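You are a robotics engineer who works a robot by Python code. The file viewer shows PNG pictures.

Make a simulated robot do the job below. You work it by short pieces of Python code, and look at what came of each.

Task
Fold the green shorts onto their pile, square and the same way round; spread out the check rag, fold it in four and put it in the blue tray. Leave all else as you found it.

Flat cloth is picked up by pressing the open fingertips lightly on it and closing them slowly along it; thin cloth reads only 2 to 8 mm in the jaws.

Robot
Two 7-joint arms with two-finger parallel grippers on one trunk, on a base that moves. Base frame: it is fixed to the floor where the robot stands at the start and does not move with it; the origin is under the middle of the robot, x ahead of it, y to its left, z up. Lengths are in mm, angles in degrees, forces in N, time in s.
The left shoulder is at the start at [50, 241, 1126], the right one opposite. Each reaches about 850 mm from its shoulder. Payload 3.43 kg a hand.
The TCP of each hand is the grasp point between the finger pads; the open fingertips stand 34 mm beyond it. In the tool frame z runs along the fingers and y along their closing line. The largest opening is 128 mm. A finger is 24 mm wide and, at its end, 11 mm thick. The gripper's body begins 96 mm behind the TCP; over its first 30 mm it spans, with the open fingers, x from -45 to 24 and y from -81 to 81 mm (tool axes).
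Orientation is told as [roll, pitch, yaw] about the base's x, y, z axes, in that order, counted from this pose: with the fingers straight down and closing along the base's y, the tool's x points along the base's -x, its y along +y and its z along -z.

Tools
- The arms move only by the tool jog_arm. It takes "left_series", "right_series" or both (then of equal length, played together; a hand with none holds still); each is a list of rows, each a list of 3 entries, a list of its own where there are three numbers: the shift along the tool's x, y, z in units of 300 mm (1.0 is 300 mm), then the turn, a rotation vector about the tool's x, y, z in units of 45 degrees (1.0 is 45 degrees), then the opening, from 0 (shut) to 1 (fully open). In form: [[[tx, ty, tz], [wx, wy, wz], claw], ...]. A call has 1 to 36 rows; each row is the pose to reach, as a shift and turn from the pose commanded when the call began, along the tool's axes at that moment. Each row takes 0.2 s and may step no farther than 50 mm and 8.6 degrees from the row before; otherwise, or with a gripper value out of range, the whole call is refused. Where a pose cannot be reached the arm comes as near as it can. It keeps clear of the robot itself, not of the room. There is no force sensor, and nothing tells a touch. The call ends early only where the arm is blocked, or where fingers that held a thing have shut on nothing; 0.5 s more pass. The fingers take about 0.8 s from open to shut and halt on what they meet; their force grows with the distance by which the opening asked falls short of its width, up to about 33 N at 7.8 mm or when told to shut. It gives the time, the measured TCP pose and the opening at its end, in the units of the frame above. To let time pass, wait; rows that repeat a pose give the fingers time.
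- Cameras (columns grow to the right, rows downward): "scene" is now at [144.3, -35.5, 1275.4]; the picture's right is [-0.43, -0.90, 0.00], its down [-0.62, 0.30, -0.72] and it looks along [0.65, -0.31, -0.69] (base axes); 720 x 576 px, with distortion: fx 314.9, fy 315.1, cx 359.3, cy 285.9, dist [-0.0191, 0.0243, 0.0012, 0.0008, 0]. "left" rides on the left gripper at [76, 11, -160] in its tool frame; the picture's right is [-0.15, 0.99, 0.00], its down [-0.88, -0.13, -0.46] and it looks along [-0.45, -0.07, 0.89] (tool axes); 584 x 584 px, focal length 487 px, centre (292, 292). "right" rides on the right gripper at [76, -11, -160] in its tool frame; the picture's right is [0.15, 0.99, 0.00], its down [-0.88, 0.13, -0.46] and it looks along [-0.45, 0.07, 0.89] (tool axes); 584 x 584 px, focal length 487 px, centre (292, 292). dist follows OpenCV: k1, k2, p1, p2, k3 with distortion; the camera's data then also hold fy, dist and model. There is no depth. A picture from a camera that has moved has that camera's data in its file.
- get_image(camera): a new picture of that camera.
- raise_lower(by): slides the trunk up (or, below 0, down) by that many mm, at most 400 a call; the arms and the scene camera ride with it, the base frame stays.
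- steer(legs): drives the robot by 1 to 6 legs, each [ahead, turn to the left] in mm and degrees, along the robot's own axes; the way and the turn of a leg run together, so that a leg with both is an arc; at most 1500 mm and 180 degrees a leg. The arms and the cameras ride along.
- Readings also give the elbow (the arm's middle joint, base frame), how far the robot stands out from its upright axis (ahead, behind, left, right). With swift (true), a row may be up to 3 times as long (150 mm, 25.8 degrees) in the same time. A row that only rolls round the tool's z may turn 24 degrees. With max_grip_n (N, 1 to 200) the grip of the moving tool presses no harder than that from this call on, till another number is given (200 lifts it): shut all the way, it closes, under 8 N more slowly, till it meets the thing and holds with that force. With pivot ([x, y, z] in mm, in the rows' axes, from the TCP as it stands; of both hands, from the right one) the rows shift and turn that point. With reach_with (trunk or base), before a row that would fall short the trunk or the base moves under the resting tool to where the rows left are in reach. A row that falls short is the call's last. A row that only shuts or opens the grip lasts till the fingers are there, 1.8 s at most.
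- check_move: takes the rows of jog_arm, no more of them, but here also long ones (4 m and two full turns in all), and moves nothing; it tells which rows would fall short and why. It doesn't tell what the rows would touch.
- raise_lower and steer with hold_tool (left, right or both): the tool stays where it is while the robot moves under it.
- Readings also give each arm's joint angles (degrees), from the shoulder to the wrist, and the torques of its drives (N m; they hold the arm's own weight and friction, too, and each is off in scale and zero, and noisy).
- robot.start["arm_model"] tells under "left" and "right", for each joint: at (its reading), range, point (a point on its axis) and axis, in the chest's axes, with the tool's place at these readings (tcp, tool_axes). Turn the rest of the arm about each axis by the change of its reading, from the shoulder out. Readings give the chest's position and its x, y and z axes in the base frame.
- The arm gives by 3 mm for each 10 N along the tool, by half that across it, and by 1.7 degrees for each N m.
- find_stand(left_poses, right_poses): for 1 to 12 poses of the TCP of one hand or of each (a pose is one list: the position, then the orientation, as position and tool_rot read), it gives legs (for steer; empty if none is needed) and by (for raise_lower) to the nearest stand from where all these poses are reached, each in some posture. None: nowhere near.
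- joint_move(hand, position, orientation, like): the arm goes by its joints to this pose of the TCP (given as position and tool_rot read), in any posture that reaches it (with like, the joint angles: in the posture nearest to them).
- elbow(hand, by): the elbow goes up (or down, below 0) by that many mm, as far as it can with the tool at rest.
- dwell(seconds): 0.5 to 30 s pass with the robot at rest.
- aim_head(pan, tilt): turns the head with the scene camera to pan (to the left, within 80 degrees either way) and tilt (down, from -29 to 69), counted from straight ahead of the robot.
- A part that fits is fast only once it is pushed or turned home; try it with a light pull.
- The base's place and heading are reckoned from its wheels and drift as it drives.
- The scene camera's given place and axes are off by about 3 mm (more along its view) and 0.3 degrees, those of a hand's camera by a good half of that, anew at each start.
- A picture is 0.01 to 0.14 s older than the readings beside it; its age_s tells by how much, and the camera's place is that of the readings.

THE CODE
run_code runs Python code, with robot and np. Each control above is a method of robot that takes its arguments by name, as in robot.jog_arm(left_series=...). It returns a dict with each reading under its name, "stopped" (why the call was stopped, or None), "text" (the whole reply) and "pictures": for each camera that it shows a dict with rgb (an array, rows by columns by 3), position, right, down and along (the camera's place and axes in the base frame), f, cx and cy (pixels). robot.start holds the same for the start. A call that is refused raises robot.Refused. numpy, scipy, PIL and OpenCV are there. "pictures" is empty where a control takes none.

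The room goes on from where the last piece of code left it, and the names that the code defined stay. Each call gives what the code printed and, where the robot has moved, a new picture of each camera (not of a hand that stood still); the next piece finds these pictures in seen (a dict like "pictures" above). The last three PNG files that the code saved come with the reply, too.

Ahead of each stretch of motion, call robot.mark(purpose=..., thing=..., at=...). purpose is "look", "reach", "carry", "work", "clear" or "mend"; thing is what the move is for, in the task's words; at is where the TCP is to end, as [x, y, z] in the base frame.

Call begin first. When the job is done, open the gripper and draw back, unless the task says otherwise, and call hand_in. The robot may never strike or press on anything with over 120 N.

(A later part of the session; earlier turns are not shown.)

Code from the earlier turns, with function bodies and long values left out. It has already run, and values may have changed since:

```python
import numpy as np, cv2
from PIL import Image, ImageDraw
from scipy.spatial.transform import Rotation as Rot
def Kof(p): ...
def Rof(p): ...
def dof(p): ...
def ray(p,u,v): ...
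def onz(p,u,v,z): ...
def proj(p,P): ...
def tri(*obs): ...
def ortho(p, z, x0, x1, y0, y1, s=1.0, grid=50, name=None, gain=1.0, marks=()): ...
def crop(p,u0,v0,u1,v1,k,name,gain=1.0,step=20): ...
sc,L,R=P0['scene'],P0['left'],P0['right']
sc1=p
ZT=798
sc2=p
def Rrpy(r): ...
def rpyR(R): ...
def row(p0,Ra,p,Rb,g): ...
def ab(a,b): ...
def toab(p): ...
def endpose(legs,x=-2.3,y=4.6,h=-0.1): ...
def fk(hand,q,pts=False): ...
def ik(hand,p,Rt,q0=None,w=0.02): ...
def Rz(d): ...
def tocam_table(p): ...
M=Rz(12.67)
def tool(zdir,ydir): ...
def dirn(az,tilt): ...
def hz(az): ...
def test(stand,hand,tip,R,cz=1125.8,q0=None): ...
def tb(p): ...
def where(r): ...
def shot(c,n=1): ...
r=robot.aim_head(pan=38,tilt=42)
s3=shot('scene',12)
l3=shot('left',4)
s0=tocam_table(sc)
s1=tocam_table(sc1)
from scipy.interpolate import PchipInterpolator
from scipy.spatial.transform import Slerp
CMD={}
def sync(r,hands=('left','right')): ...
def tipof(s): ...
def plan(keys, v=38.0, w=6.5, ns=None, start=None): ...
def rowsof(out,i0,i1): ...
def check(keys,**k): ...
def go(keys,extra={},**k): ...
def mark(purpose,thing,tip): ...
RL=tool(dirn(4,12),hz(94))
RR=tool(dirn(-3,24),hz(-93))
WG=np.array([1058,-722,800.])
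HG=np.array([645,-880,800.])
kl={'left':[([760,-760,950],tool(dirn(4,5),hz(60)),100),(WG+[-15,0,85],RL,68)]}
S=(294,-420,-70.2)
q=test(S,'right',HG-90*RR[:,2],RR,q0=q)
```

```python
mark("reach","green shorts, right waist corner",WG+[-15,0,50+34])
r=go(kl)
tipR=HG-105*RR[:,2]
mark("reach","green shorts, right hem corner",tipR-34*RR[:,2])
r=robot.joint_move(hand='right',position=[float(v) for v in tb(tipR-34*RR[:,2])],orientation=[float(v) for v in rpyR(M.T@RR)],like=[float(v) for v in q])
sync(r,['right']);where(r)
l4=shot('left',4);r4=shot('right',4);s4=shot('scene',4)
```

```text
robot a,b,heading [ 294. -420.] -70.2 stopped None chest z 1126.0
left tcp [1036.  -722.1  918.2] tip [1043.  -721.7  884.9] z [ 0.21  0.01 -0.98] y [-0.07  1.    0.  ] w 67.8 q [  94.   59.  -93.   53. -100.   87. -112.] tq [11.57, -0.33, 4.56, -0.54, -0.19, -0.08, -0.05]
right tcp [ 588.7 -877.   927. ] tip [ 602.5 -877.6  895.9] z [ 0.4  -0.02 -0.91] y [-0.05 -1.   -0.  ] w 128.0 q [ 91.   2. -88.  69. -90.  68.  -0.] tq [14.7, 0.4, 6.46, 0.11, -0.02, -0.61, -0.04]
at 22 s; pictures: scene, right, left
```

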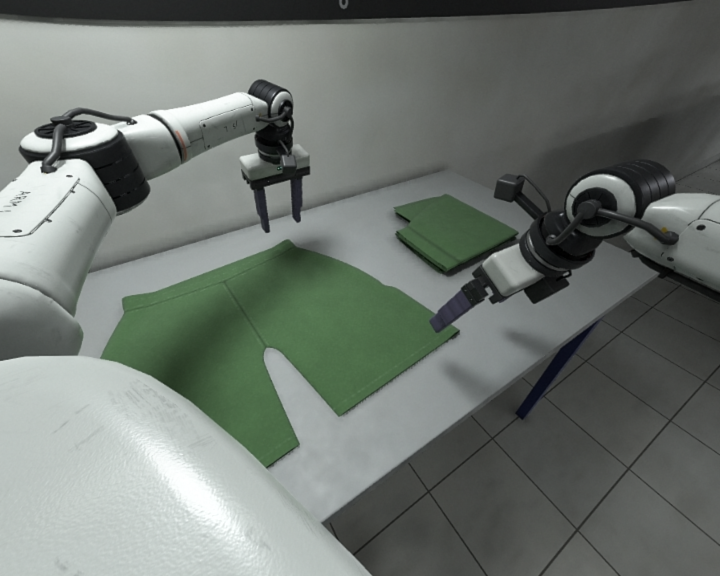

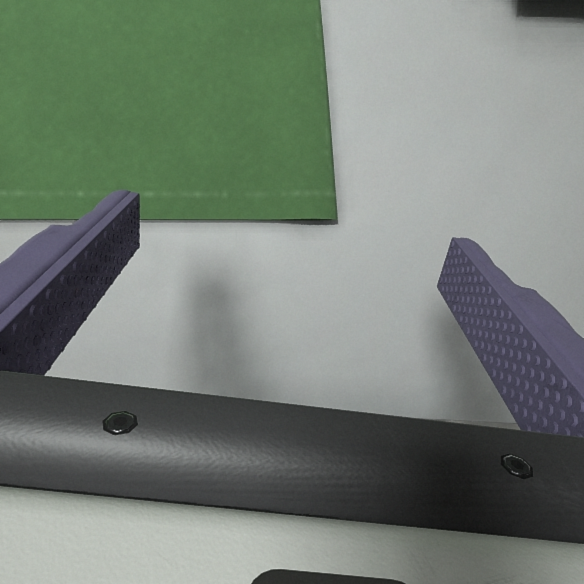

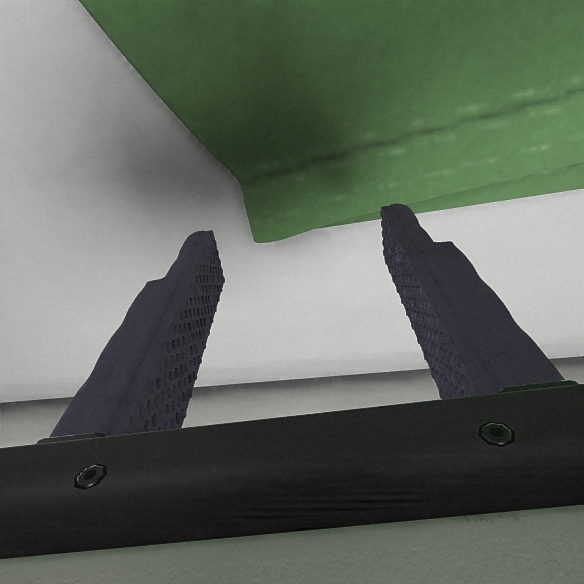

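```python
def edgepts(p,z,bs,a0=470,a1=520):
    # brightest-to-dark step of the table's front edge along a, on plane z
    out=[]
    g=cv2.cvtColor(p['rgb'],cv2.COLOR_RGB2GRAY).astype(np.float32)
    A=np.arange(a0,a1,0.25)
    for b in bs:
        pr=0
        for db in(-6,-3,0,3,6):
            uv=proj(p,np.c_[A,np.full(len(A),b+db),np.full(len(A),z)]).astype(np.float32)
            pr=pr+cv2.remap(g,uv[None,:,0],uv[None,:,1],cv2.INTER_LINEAR)[0]
        d=np.convolve(np.gradient(pr),np.hanning(9),'same');d[:6]=0;d[-6:]=0;out.append(A[np.argmax(d)])
    return np.array(out)
print('hem corner',tri((r4,336,219),(s4,458.7,330)), onz(r4,336,219,808))
print('waist corner',tri((l4,255,242),(s4,288,238.5)),'band corner',tri((l4,240,180),(s4,296,246)))
for z in (795,800,805): print(z,edgepts(s4,z,[-700,-850,-960]),edgepts(l3,z,[-780,-850,-960]),edgepts(r4,z,[-960]))
ortho(r4,803,450,800,-1050,-700,2.2,50,'a.png',1.2)
ortho(l3,803,450,800,-1050,-700,2.2,50,'b.png',1.2)
ortho(s4,803,480,1150,-1000,-200,1.5,50,'c.png',1.3);
```

```text
hem corner (array([ 623.97567932, -909.91517685,  798.55130789]), [0.6033351406417137, 0.6033351406416203]) [ 623.53075034 -908.28325865  808.        ]
waist corner (array([1084.96889055, -745.52131396,  813.90297539]), [1.0852703203896574, 1.0852703203894134]) band corner (array([1045.74272164, -749.82307805,  810.95391735]), [1.9421393619463165, 1.9421393619461])
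795 [495.5  497.   474.25] [477.5 478.5 504.5] [501.5]
800 [494.25 489.5  474.5 ] [477.  478.  503.5] [503.]
805 [493.25 488.5  474.75] [476.5  477.5  502.75] [504.5]
at 22 s; pictures: a.png, b.png, c.png
```

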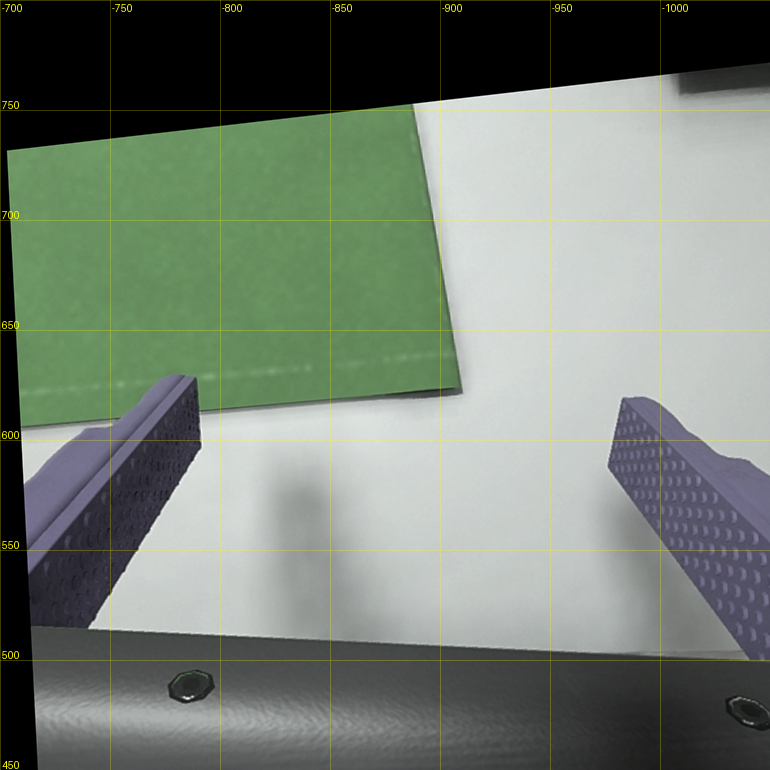

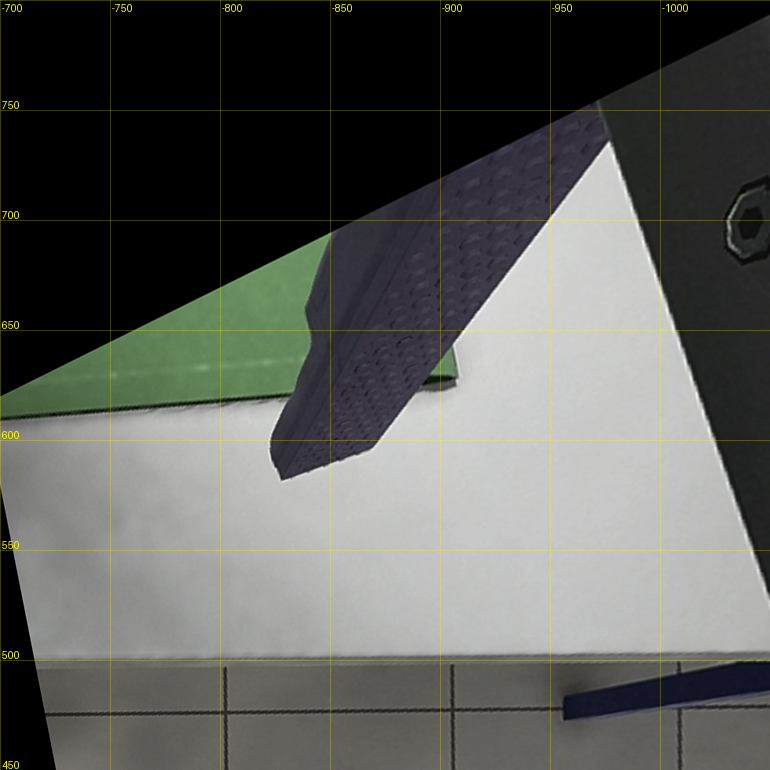

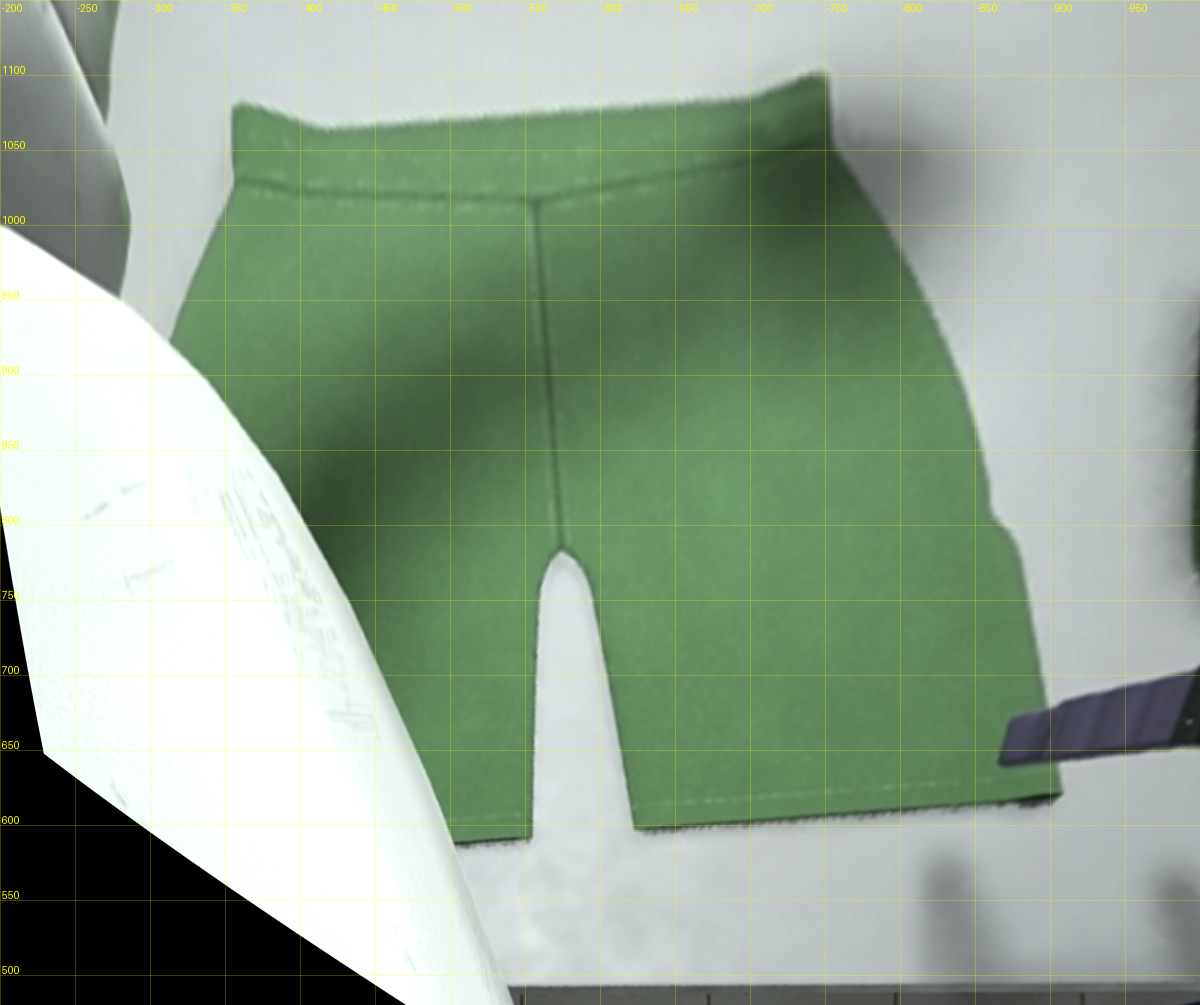

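```python
WG=np.array([1062,-725,800.]);HG=np.array([652,-882,800.])
mark("reach","green shorts, right waist and hem corners",WG+[0,0,34])
r=go({'left':[(WG+[-5,0,32],RL,66)],'right':[(HG-33*RR[:,2],RR,66)]},ns=[5])
where(r)
l5=shot('left',6);r5=shot('right',6)
def ncc_z(pa,pb,x0,x1,y0,y1,zs):
    out=[]
    for z in zs:
        A=ortho(pa,z,x0,x1,y0,y1,2,0)[...,1].astype(np.float32);B=ortho(pb,z,x0,x1,y0,y1,2,0)[...,1].astype(np.float32)
        f=lambda I:cv2.GaussianBlur(I,(0,0),1.5)-cv2.GaussianBlur(I,(0,0),6)
        A=f(A);B=f(B);m=10
        c=cv2.matchTemplate(A,B[m:-m,m:-m],cv2.TM_CCOEFF_NORMED);i=np.unravel_index(c.argmax(),c.shape)
        out.append((z,round(float(c.max()),3),(int(i[0]-m),int(i[1]-m))))
    return out
print(ncc_z(r4,r5,650,725,-885,-800,np.arange(788,816,2)))
print(ncc_z(l4,l5,975,1050,-730,-620,np.arange(788,816,2)))
```

```text
robot a,b,heading [ 294. -420.] -70.2 stopped None chest z 1126.1
left tcp [1049.5 -724.7  864.9] tip [1056.4 -724.2  831.6] z [ 0.2   0.01 -0.98] y [-0.07  1.    0.  ] w 67.8 q [  88.   56.  -93.   46.  -98.   80. -115.] tq [12.52, 0.92, 4.44, -0.25, -0.33, -0.09, 0.05]
right tcp [ 624.8 -880.2  861.3] tip [ 638.5 -880.9  830.2] z [ 0.4  -0.02 -0.91] y [-0.05 -1.    0.  ] w 65.9 q [ 84.  -6. -91.  56. -92.  63.  -6.] tq [15.72, -0.51, 5.51, 0.72, 0.01, -0.6, 0.05]
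[(np.int64(788), 0.73, (-4, 2)), (np.int64(790), 0.747, (-3, 1)), (np.int64(792), 0.769, (-3, 1)), (np.int64(794), 0.786, (-3, 1)), (np.int64(796), 0.805, (-2, 1)), (np.int64(798), 0.827, (-2, 1)), (np.int64(800), 0.845, (-2, 1)), (np.int64(802), 0.851, (-2, 1)), (np.int64(804), 0.861, (-1, 1)), (np.int64(806), 0.873, (-1, 0)), (np.int64(808), 0.881, (-1, 0)), (np.int64(810), 0.885, (0, 0)), (np.int64(812), 0.897, (0, 0)), (np.int64(814), 0.899, (0, 0))]
[(np.int64(788), 0.603, (2, 3)), (np.int64(790), 0.645, (1, 3)), (np.int64(792), 0.693, (1, 2)), (np.int64(794), 0.751, (1, 2)), (np.int64(796), 0.8, (1, 2)), (np.int64(798), 0.838, (1, 1)), (np.int64(800), 0.866, (1, 1)), (np.int64(802), 0.886, (0, 1)), (np.int64(804), 0.91, (0, 1)), (np.int64(806), 0.93, (0, 0)), (np.int64(808), 0.943, (0, 0)), (np.int64(810), 0.945, (0, 0)), (np.int64(812), 0.944, (0, -1)), (np.int64(814), 0.937, (0, -1))]
at 24 s; pictures: scene, right, left
```

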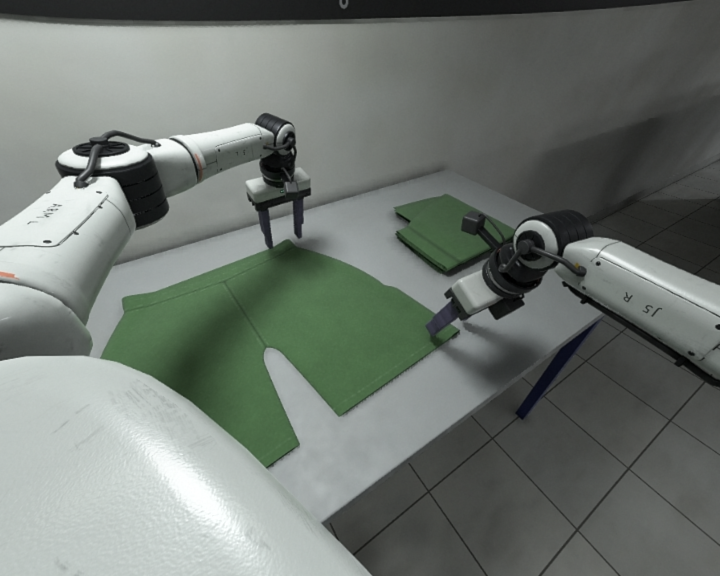

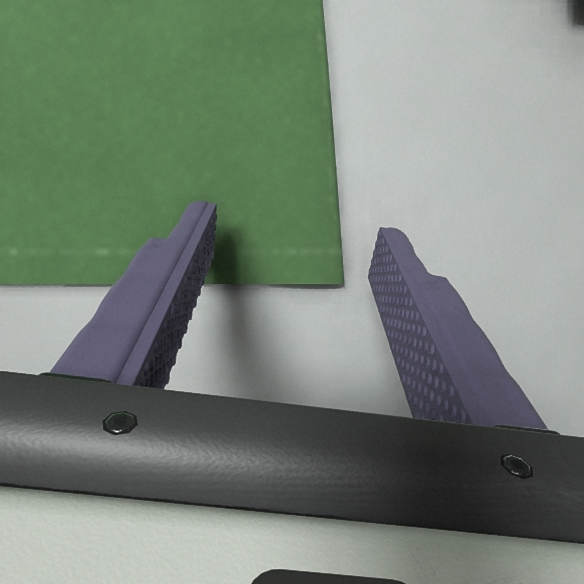

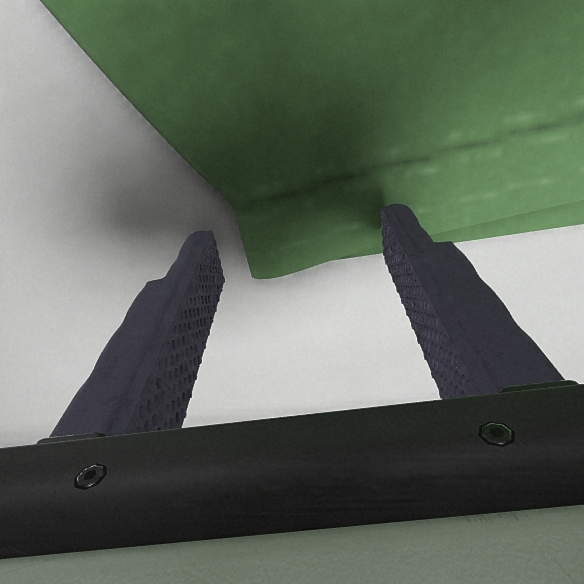

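```python
print(ncc_z(r4,r5,650,725,-885,-800,range(808,824,2)))
print(ncc_z(r4,r5,665,735,-1000,-915,range(796,820,2)))
print('hem corner',tri((r4,336.2,219),(r5,343,284)),'waist corner',tri((l4,255,242),(l5,253,277)))
s5=shot('scene',6)
# scene camera check on the fingertips
for s in('left','right'):
    p,R,g=CMD[s]
    print(s,[proj(s5,p+34*R[:,2]+k*(33+5)*R[:,1])[0].round(1) for k in(-1,1)])
crop(s5,240,200,330,270,10,'a.png',1.5,10);crop(s5,410,290,500,360,10,'b.png',1.5,10)
```

```text
[(808, 0.881, (-1, 0)), (810, 0.885, (0, 0)), (812, 0.897, (0, 0)), (814, 0.899, (0, 0)), (816, 0.891, (0, 0)), (818, 0.882, (1, 0)), (820, 0.88, (1, -1)), (822, 0.878, (1, -1))]
[(796, 0.203, (-2, 6)), (798, 0.212, (-1, 6)), (800, 0.21, (-1, 6)), (802, 0.21, (-1, 7)), (804, 0.223, (-1, 6)), (806, 0.226, (0, 6)), (808, 0.24, (0, 6)), (810, 0.248, (0, 6)), (812, 0.249, (0, 6)), (814, 0.254, (0, 6)), (816, 0.25, (0, 6)), (818, 0.267, (0, 6))]
hem corner (array([ 622.8442587 , -907.35118478,  814.51431746]), [0.13862613555041547, 0.1386261355502648]) waist corner (array([1088.22988092, -745.11894748,  809.58853404]), [0.0901840062827498, 0.09018400628299277])
left [array([296.7, 235.2]), array([269.4, 245.2])]
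right [array([429.7, 327.9]), array([460.5, 313.1])]
at 24 s; pictures: a.png, b.png
```

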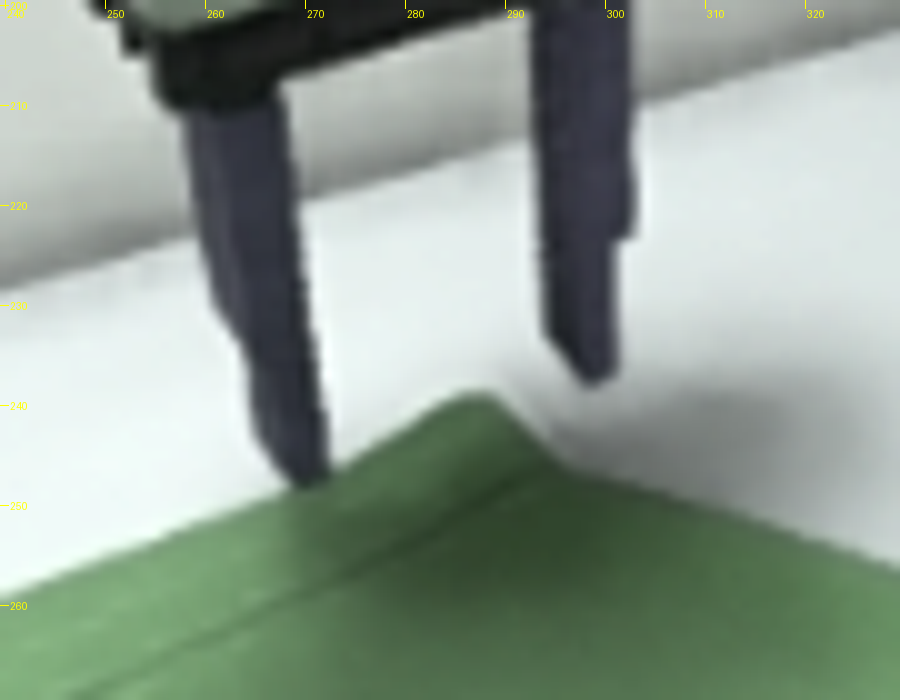

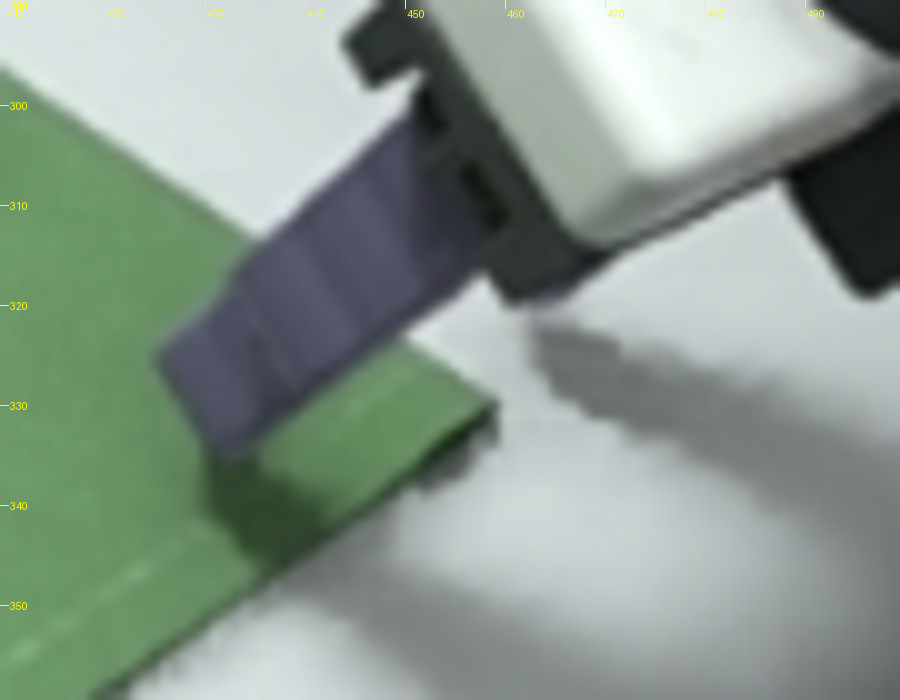

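```python
def low(R): return 12*abs(R[2,0])
def rep(r,hands=('left','right')):
    for s in hands:
        R=M@Rrpy(r[s+'_tool_rot']);p=M@np.array(r[s+'_position']);t=p+34*R[:,2]
        print(' ',s,'cmd low z %.1f'%(tipof(s)[2]-low(CMD[s][1])),'meas-cmd',(t-tipof(s)).round(1),'w',r[s+'_gripper_width'],'tq',r[s+'_joint torques'])
def at(P,R,z): return np.array([P[0],P[1],z+low(R)])
for z,n in((808,2),(803,1)):
    r=go({'left':[(at(WG,RL,z),RL,66)],'right':[(at(HG,RR,z),RR,66)]},ns=[n]);print(z);rep(r)
```

```text
808
  left cmd low z 808.0 meas-cmd [ 0.1 -0.  -0.2] w 67.8 tq [11.82, 1.81, 3.72, -0.33, -0.27, -0.12, 0.02]
  right cmd low z 808.0 meas-cmd [-0.  -0.1  0.4] w 65.9 tq [15.02, -0.75, 4.93, 0.7, 0.04, -0.6, 0.04]
803
  left cmd low z 803.0 meas-cmd [0.2 0.4 0.4] w 67.5 tq [11.36, 1.06, 3.72, -1.15, -0.1, 0.07, -0.06]
  right cmd low z 803.0 meas-cmd [ 0.5 -0.3  0.2] w 66.2 tq [15.31, -0.77, 5.21, 0.72, 0.07, -0.48, 0.06]
at 25 s; pictures: scene, right, left
```

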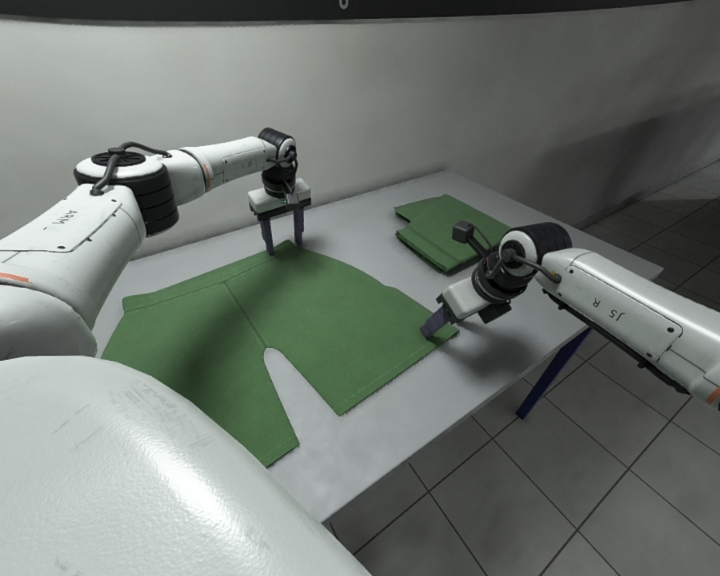

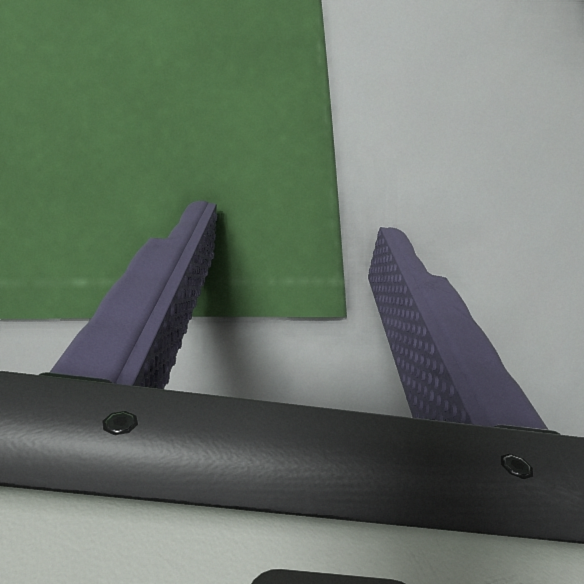

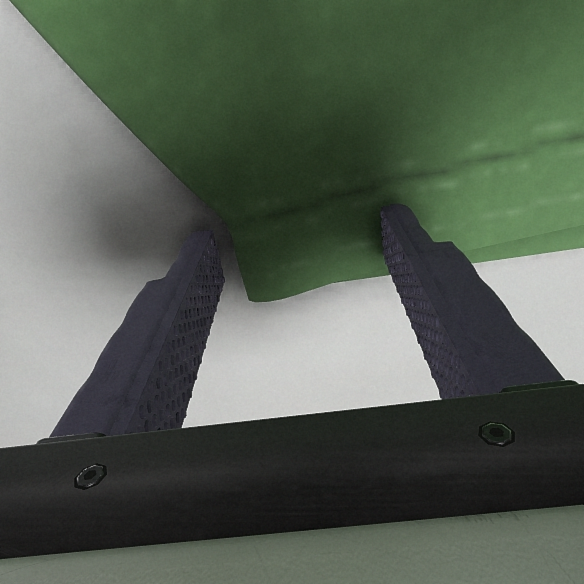

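```python
z=799
r=go({'left':[(at(WG,RL,z),RL,66)],'right':[(at(HG,RR,z),RR,66)]},ns=[1]);rep(r);where(r)
s5=shot('scene',6);crop(s5,240,210,330,280,10,'a.png',1.5,10);crop(s5,410,290,500,360,10,'b.png',1.5,10)
```

```text
left cmd low z 799.0 meas-cmd [0.1 0.3 3.7] w 67.5 tq [8.45, 1.17, 2.71, -0.71, 0.28, 0.11, 0.03]
  right cmd low z 799.0 meas-cmd [ 0.1 -0.2  3.2] w 65.9 tq [12.78, -1.53, 3.91, 0.26, -0.01, -0.16, -0.11]
robot a,b,heading [ 294. -420.] -70.2 stopped None chest z 1126.2
left tcp [1055.  -725.1  838.5] tip [1062.1 -724.7  805.2] z [ 0.21  0.01 -0.98] y [-0.07  1.    0.  ] w 67.5 q [  84.   54.  -93.   42.  -97.   77. -117.] tq [8.45, 1.17, 2.71, -0.71, 0.28, 0.11, 0.03]
right tcp [ 638.3 -881.5  838.1] tip [ 652.1 -882.2  807.1] z [ 0.41 -0.02 -0.91] y [-0.05 -1.    0.  ] w 65.9 q [ 82. -10. -92.  49. -92.  61.  -9.] tq [12.78, -1.53, 3.91, 0.26, -0.01, -0.16, -0.11]
at 26 s; pictures: scene, a.png, b.png
```

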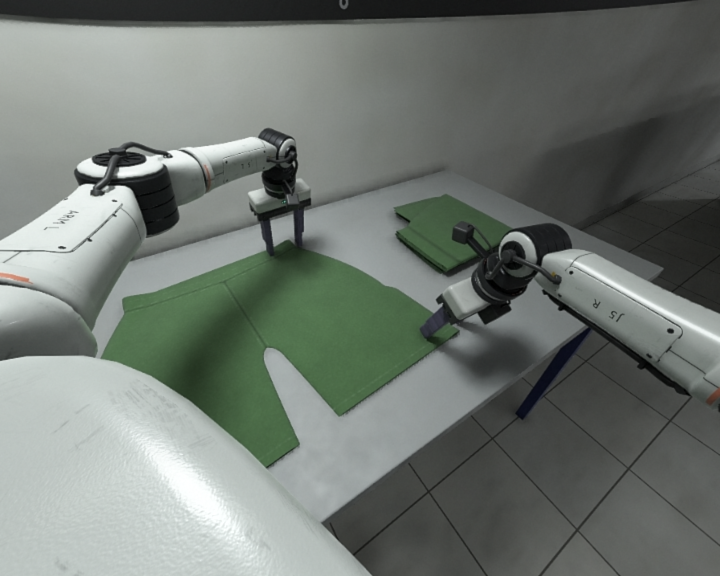

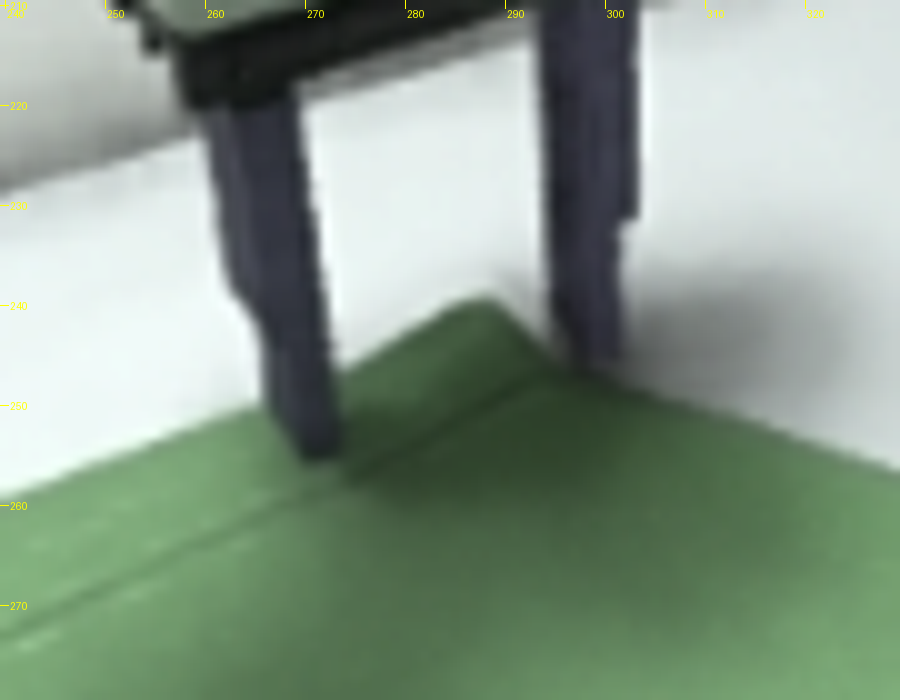

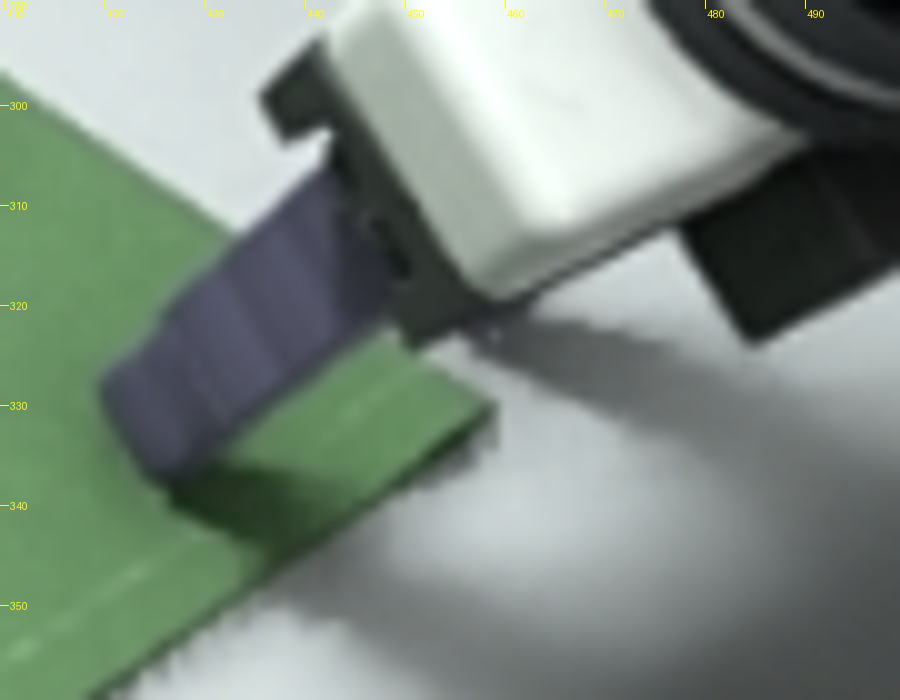

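```python
ZT=802;ZP=800.3
mark("reach","green shorts, pinch waist and hem corners",WG+[0,20,34])
WG2=WG+20*RL[:,1];HG2=HG-20*RR[:,1]
r=go({'left':[(at(WG2,RL,ZP),RL,0),(None,None,0)],'right':[(at(HG2,RR,ZP),RR,0),(None,None,0)]},ns=[9,2]);rep(r)
s5=shot('scene',4);crop(s5,200,200,500,420,4,'a.png',1.5,20)
```

```text
!! stopped in row 8 (right hand): the held thing left the tool; the commanded pose is now the measured one []
  left cmd low z 803.7 meas-cmd [0. 0. 0.] w 9.6 tq [9.65, 1.7, 4.03, -0.7, -0.13, -0.14, 0.04]
  right cmd low z 802.5 meas-cmd [0. 0. 0.] w 11.5 tq [14.0, -1.38, 5.39, 0.33, 0.1, -0.35, -0.04]
at 28 s; pictures: scene, right, left, a.png
```

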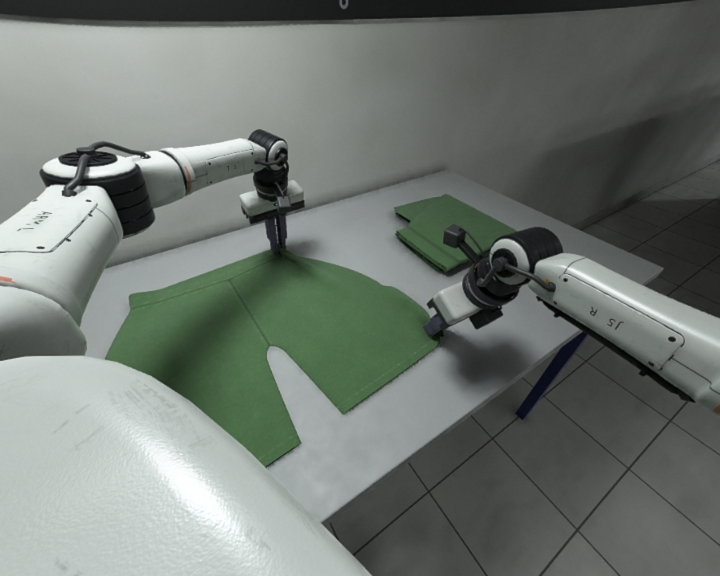

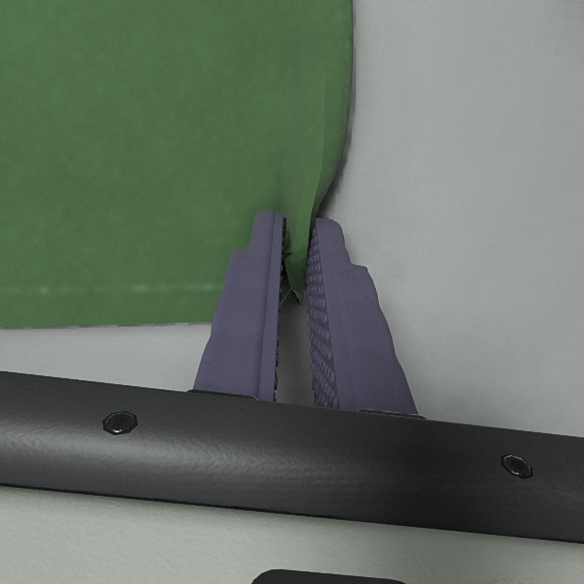

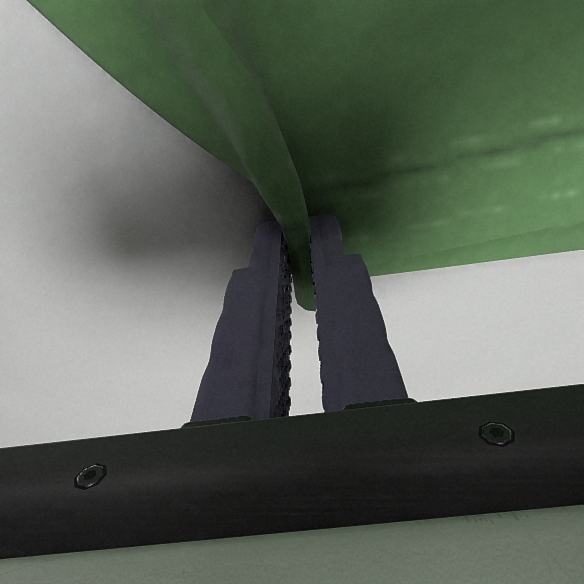

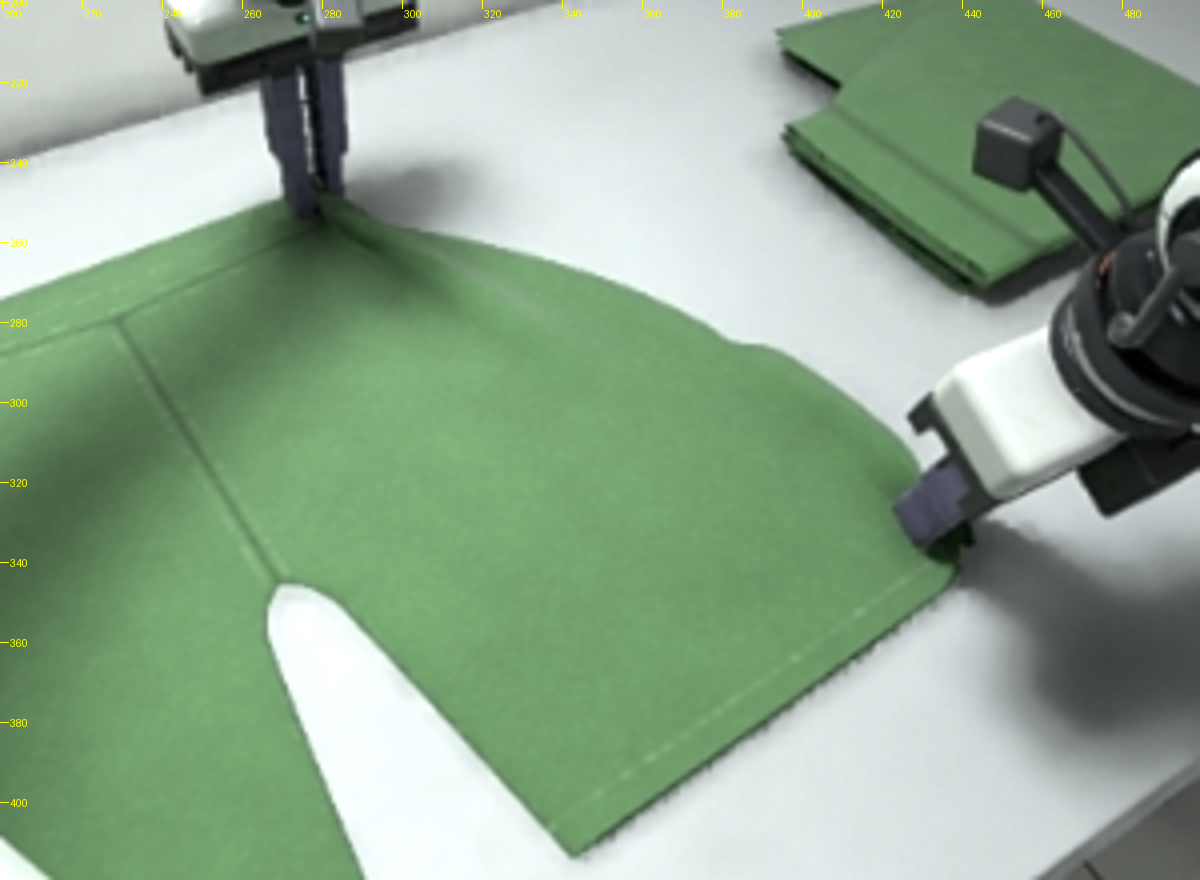

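```python
r=go({'left':[(None,None,0),(None,None,0)],'right':[(None,None,0),(None,None,0)]},ns=[1,2]);rep(r);where(r)
s5=shot('scene',4);ortho(s5,805,480,1150,-1000,-200,1.5,50,'c.png',1.3);
```

```text
left cmd low z 803.7 meas-cmd [ 0.3 -0.   0.2] w 8.0 tq [10.31, 1.61, 4.07, -0.75, -0.27, -0.44, -0.03]
  right cmd low z 802.5 meas-cmd [0.3 1.3 0.3] w 4.2 tq [13.97, -0.27, 4.37, -0.02, -0.22, 0.07, -0.05]
robot a,b,heading [ 294. -420.] -70.2 stopped None chest z 1126.0
left tcp [1052.1 -707.2  839.6] tip [1059.1 -706.8  806.3] z [ 0.2   0.01 -0.98] y [-0.07  1.   -0.  ] w 8.0 q [  85.   59.  -93.   49.  -98.   77. -114.] tq [10.31, 1.61, 4.07, -0.75, -0.27, -0.44, -0.03]
right tcp [ 639.7 -861.9  838.7] tip [ 653.8 -862.4  807.7] z [ 0.41 -0.01 -0.91] y [-0.05 -1.   -0.01] w 4.2 q [ 82.  -9. -92.  54. -94.  60.  -4.] tq [13.97, -0.27, 4.37, -0.02, -0.22, 0.07, -0.05]
at 30 s; pictures: scene, right, c.png
```

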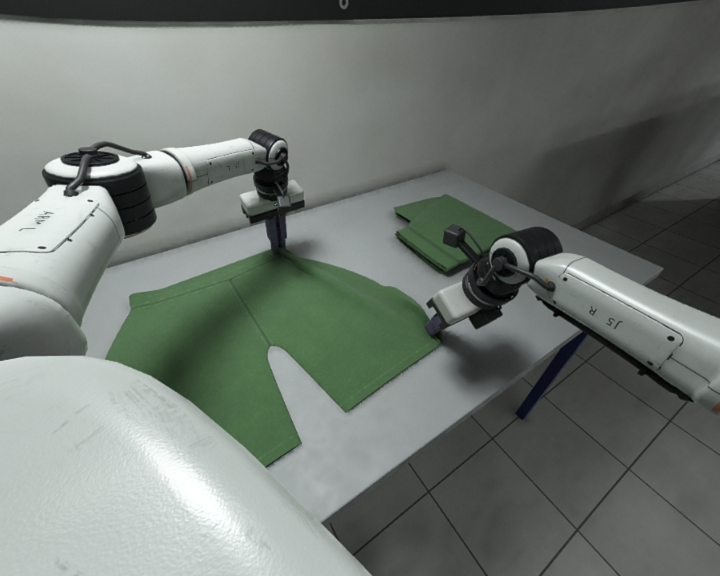

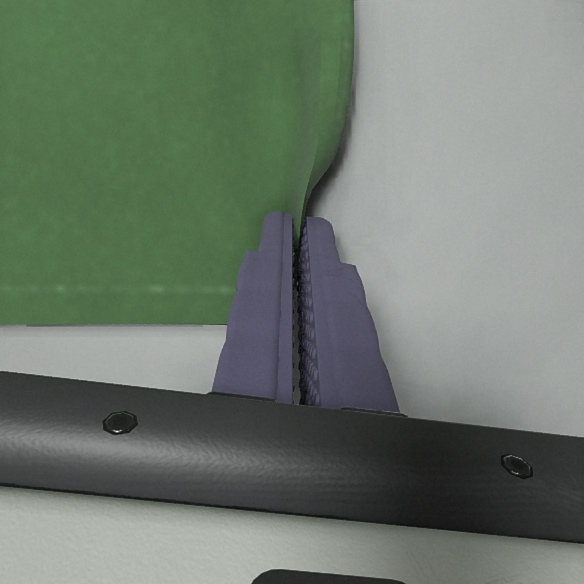

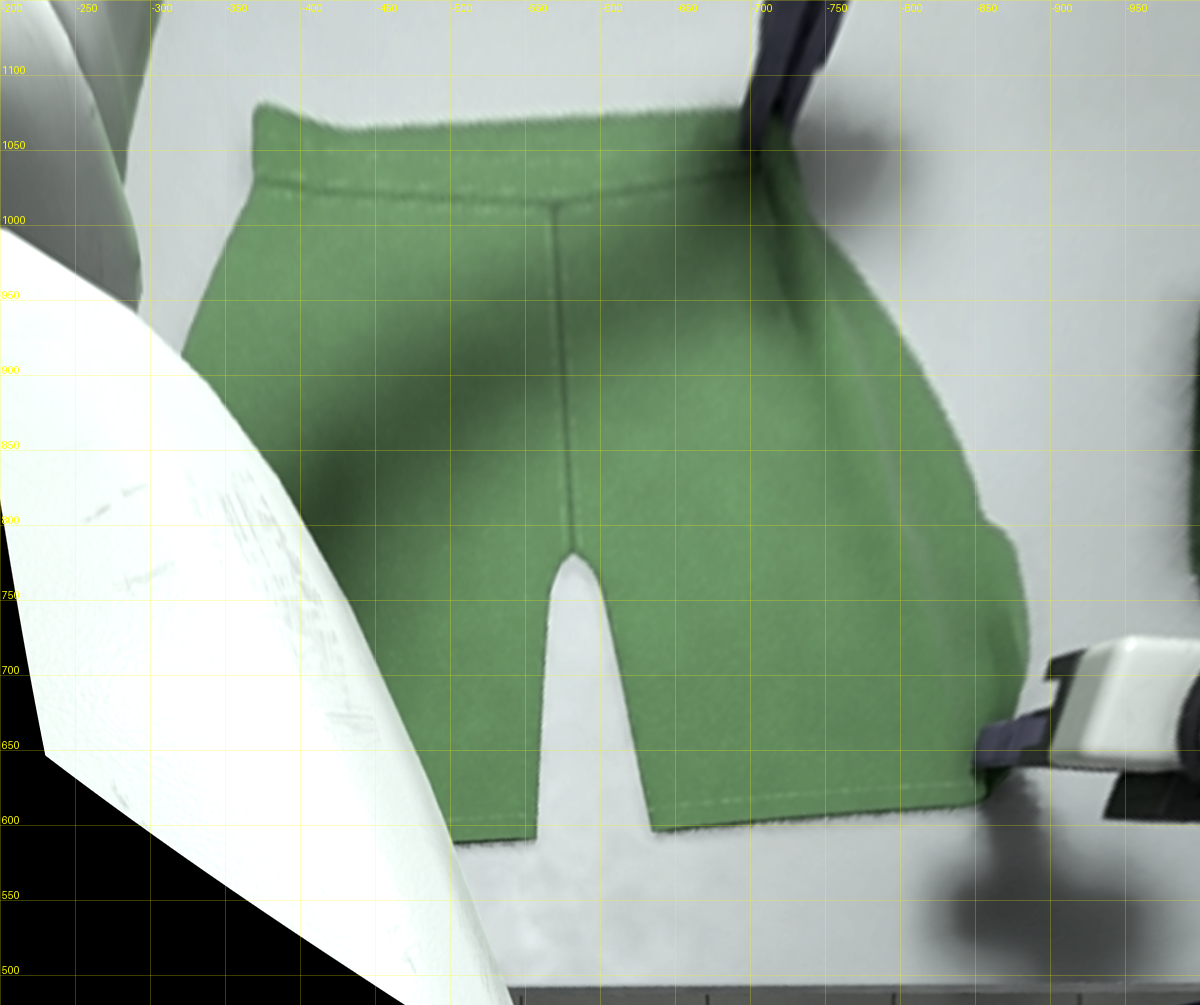

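```python
u=np.array([0.06,-0.998,0]);Ch=np.array([637.5,-592,808.]);Cw=np.array([1051,-567,806.]);rh,rw=270.5,140.3
def arc(C,rr,th,k=0.95): t=np.radians(th);return C+u*rr*np.cos(t)+np.array([0,0,k*rr*np.sin(t)])
def slerp(A,B,f): return Slerp([0,1],Rot.from_matrix([A,B]))(f).as_matrix()
RLm=tool(dirn(-22,50),hz(94));RRm=tool(dirn(0,38),hz(-93))
RLe=tool([0.28,-0.72,-0.63],[0,0.66,-0.75]);RRe=tool(dirn(3,40),hz(-90))
ths=[12,25,40,55,70]
k1={'left':[(arc(Cw,rw,t),slerp(RL,RLm,t/70),0) for t in ths],'right':[(arc(Ch,rh,t),slerp(RR,RRm,t/70),0) for t in ths]}
check(k1,v=30)
for legs in ([[-210,15]],[[-230,12]]):
    S2=endpose(legs,294,-420,-70.2);print(np.round(S2))
    q=r['left_joint angles'];q2=r['right_joint angles']
    for t in (70,110,145,178):
        f=(t-70)/108
        q=test(S2,'left',arc(Cw,rw,t),slerp(RLm,RLe,f),q0=q)
        q2=test(S2,'right',arc(Ch,rh,t),slerp(RRm,RRe,f),q0=q2)
```

```text
11 rows: every row is in reach
[ 198. -234.  -55.]
left tcp [ 780.  471. -173.] err 0.0 0.0 q [  91.   30.  -99.   35. -121.   49. -108.] elb [328. 379.   0.] wr [628. 372. -21.]
right tcp [612.  91. -50.] err 0.0 0.0 q [100.   7. -79.  63. -88.  67.   4.] elb [ 355. -260.   57.] wr [529. -28. 137.]
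left tcp [ 696.  529. -171.] err 0.0 0.0 q [  91.   58.  -94.   64. -110.   46. -110.] elb [232. 493.   3.] wr [533. 481.  -7.]
right tcp [454. 187. -50.] err 0.0 0.0 q [104.   2. -81.  89. -98.  67.  38.] elb [ 350. -231.   79.] wr [372.  64. 134.]
left tcp [ 637.  570. -220.] err 0.0 0.0 q [  81.   71.  -88.   66.  -84.   36. -129.] elb [171. 527. -19.] wr [466. 570. -58.]
right tcp [ 344.  254. -144.] err 0.0 0.0 q [  98.  -11.  -89.   99. -116.   66.   63.] elb [ 347. -161.   43.] wr [263. 128.  38.]
left tcp [ 615.  590. -294.] err 0.0 0.0 q [  58.   67.  -70.   50.  -50.   37. -162.] elb [169. 520. -67.] wr [ 437.  632. -145.]
right tcp [ 303.  279. -283.] err 0.0 0.0 q [  83.  -19. -105.   96. -136.   61.   74.] elb [ 334. -122.  -40.] wr [ 223.  150. -102.]
[ 194. -213.  -58.]
left tcp [ 773.  504. -173.] err 0.0 0.0 q [  91.   30. -100.   31. -119.   49. -110.] elb [328. 380.  -1.] wr [627. 397. -21.]
right tcp [626. 116. -50.] err 0.0 0.0 q [100.   0. -78.  51. -85.  68.  -4.] elb [ 355. -223.   57.] wr [549.  -8. 137.]
left tcp [ 687.  557. -171.] err 0.0 0.0 q [  92.   59.  -95.   62. -110.   46. -110.] elb [226. 497.   4.] wr [526. 501.  -7.]
right tcp [463. 203. -50.] err 0.0 0.0 q [103.  -1. -80.  83. -96.  66.  32.] elb [ 350. -216.   75.] wr [388.  76. 134.]
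left tcp [ 626.  595. -220.] err 0.0 0.0 q [  82.   72.  -90.   65.  -84.   35. -128.] elb [162. 530. -16.] wr [455. 586. -58.]
right tcp [ 350.  264. -144.] err 0.0 0.0 q [  97.  -12.  -88.   96. -114.   64.   57.] elb [ 347. -158.   38.] wr [276. 134.  38.]
left tcp [ 603.  613. -294.] err 0.0 0.0 q [  58.   69.  -71.   50.  -48.   36. -162.] elb [161. 525. -62.] wr [ 423.  647. -144.]
right tcp [ 307.  287. -283.] err 0.0 0.0 q [  82.  -19. -104.   93. -135.   58.   69.] elb [ 334. -124.  -44.] wr [ 234.  154. -102.]
at 30 s; pictures: scene
```

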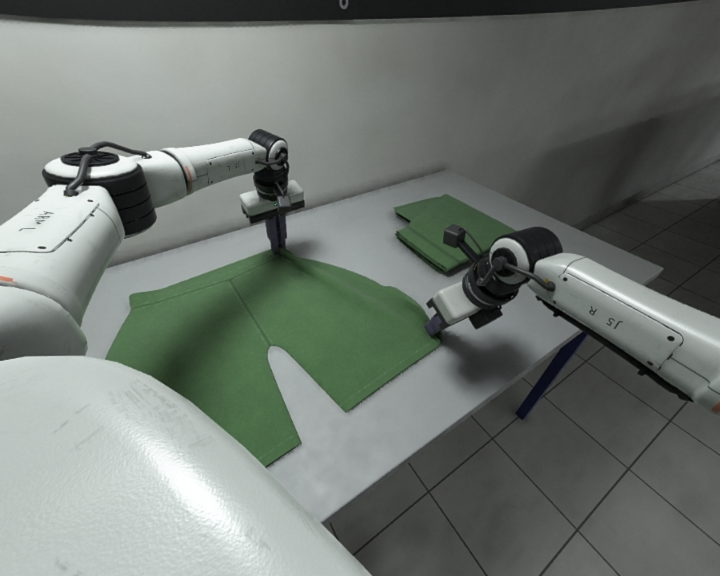

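```python
RLm=tool(dirn(-25,54),hz(94))
k1={'left':[(arc(Cw,rw,t),slerp(RL,RLm,t/70),0) for t in ths],'right':[(arc(Ch,rh,t),slerp(RR,RRm,t/70),0) for t in ths]}
mark("work","green shorts, fold the right leg over the left",arc(Ch,rh,70))
r=go(k1,v=26,w=5);where(r)
s5=shot('scene',2);Image.fromarray(s5['rgb']).resize((1440,1152),Image.LANCZOS).save('a.png')
```

```text
robot a,b,heading [ 294. -420.] -70.2 stopped None chest z 1126.0
left tcp [1028.6 -604.4  950.2] tip [1053.5 -615.9  930. ] z [ 0.73 -0.34 -0.59] y [ 0.23  0.94 -0.25] w 7.7 q [  87.  104.  -94.  118. -145.   62.  -85.] tq [2.75, 1.12, 7.08, -0.79, -0.99, -0.06, -0.08]
right tcp [ 622.3 -684.5 1075.7] tip [ 643.2 -684.4 1048.9] z [ 0.62  0.   -0.79] y [-0.03 -1.   -0.03] w 4.2 q [104.  -2. -78.  96. -94.  67.  35.] tq [11.74, 2.52, 7.57, -1.32, -0.22, -0.54, -0.04]
at 34 s; pictures: scene, right, left, a.png
```

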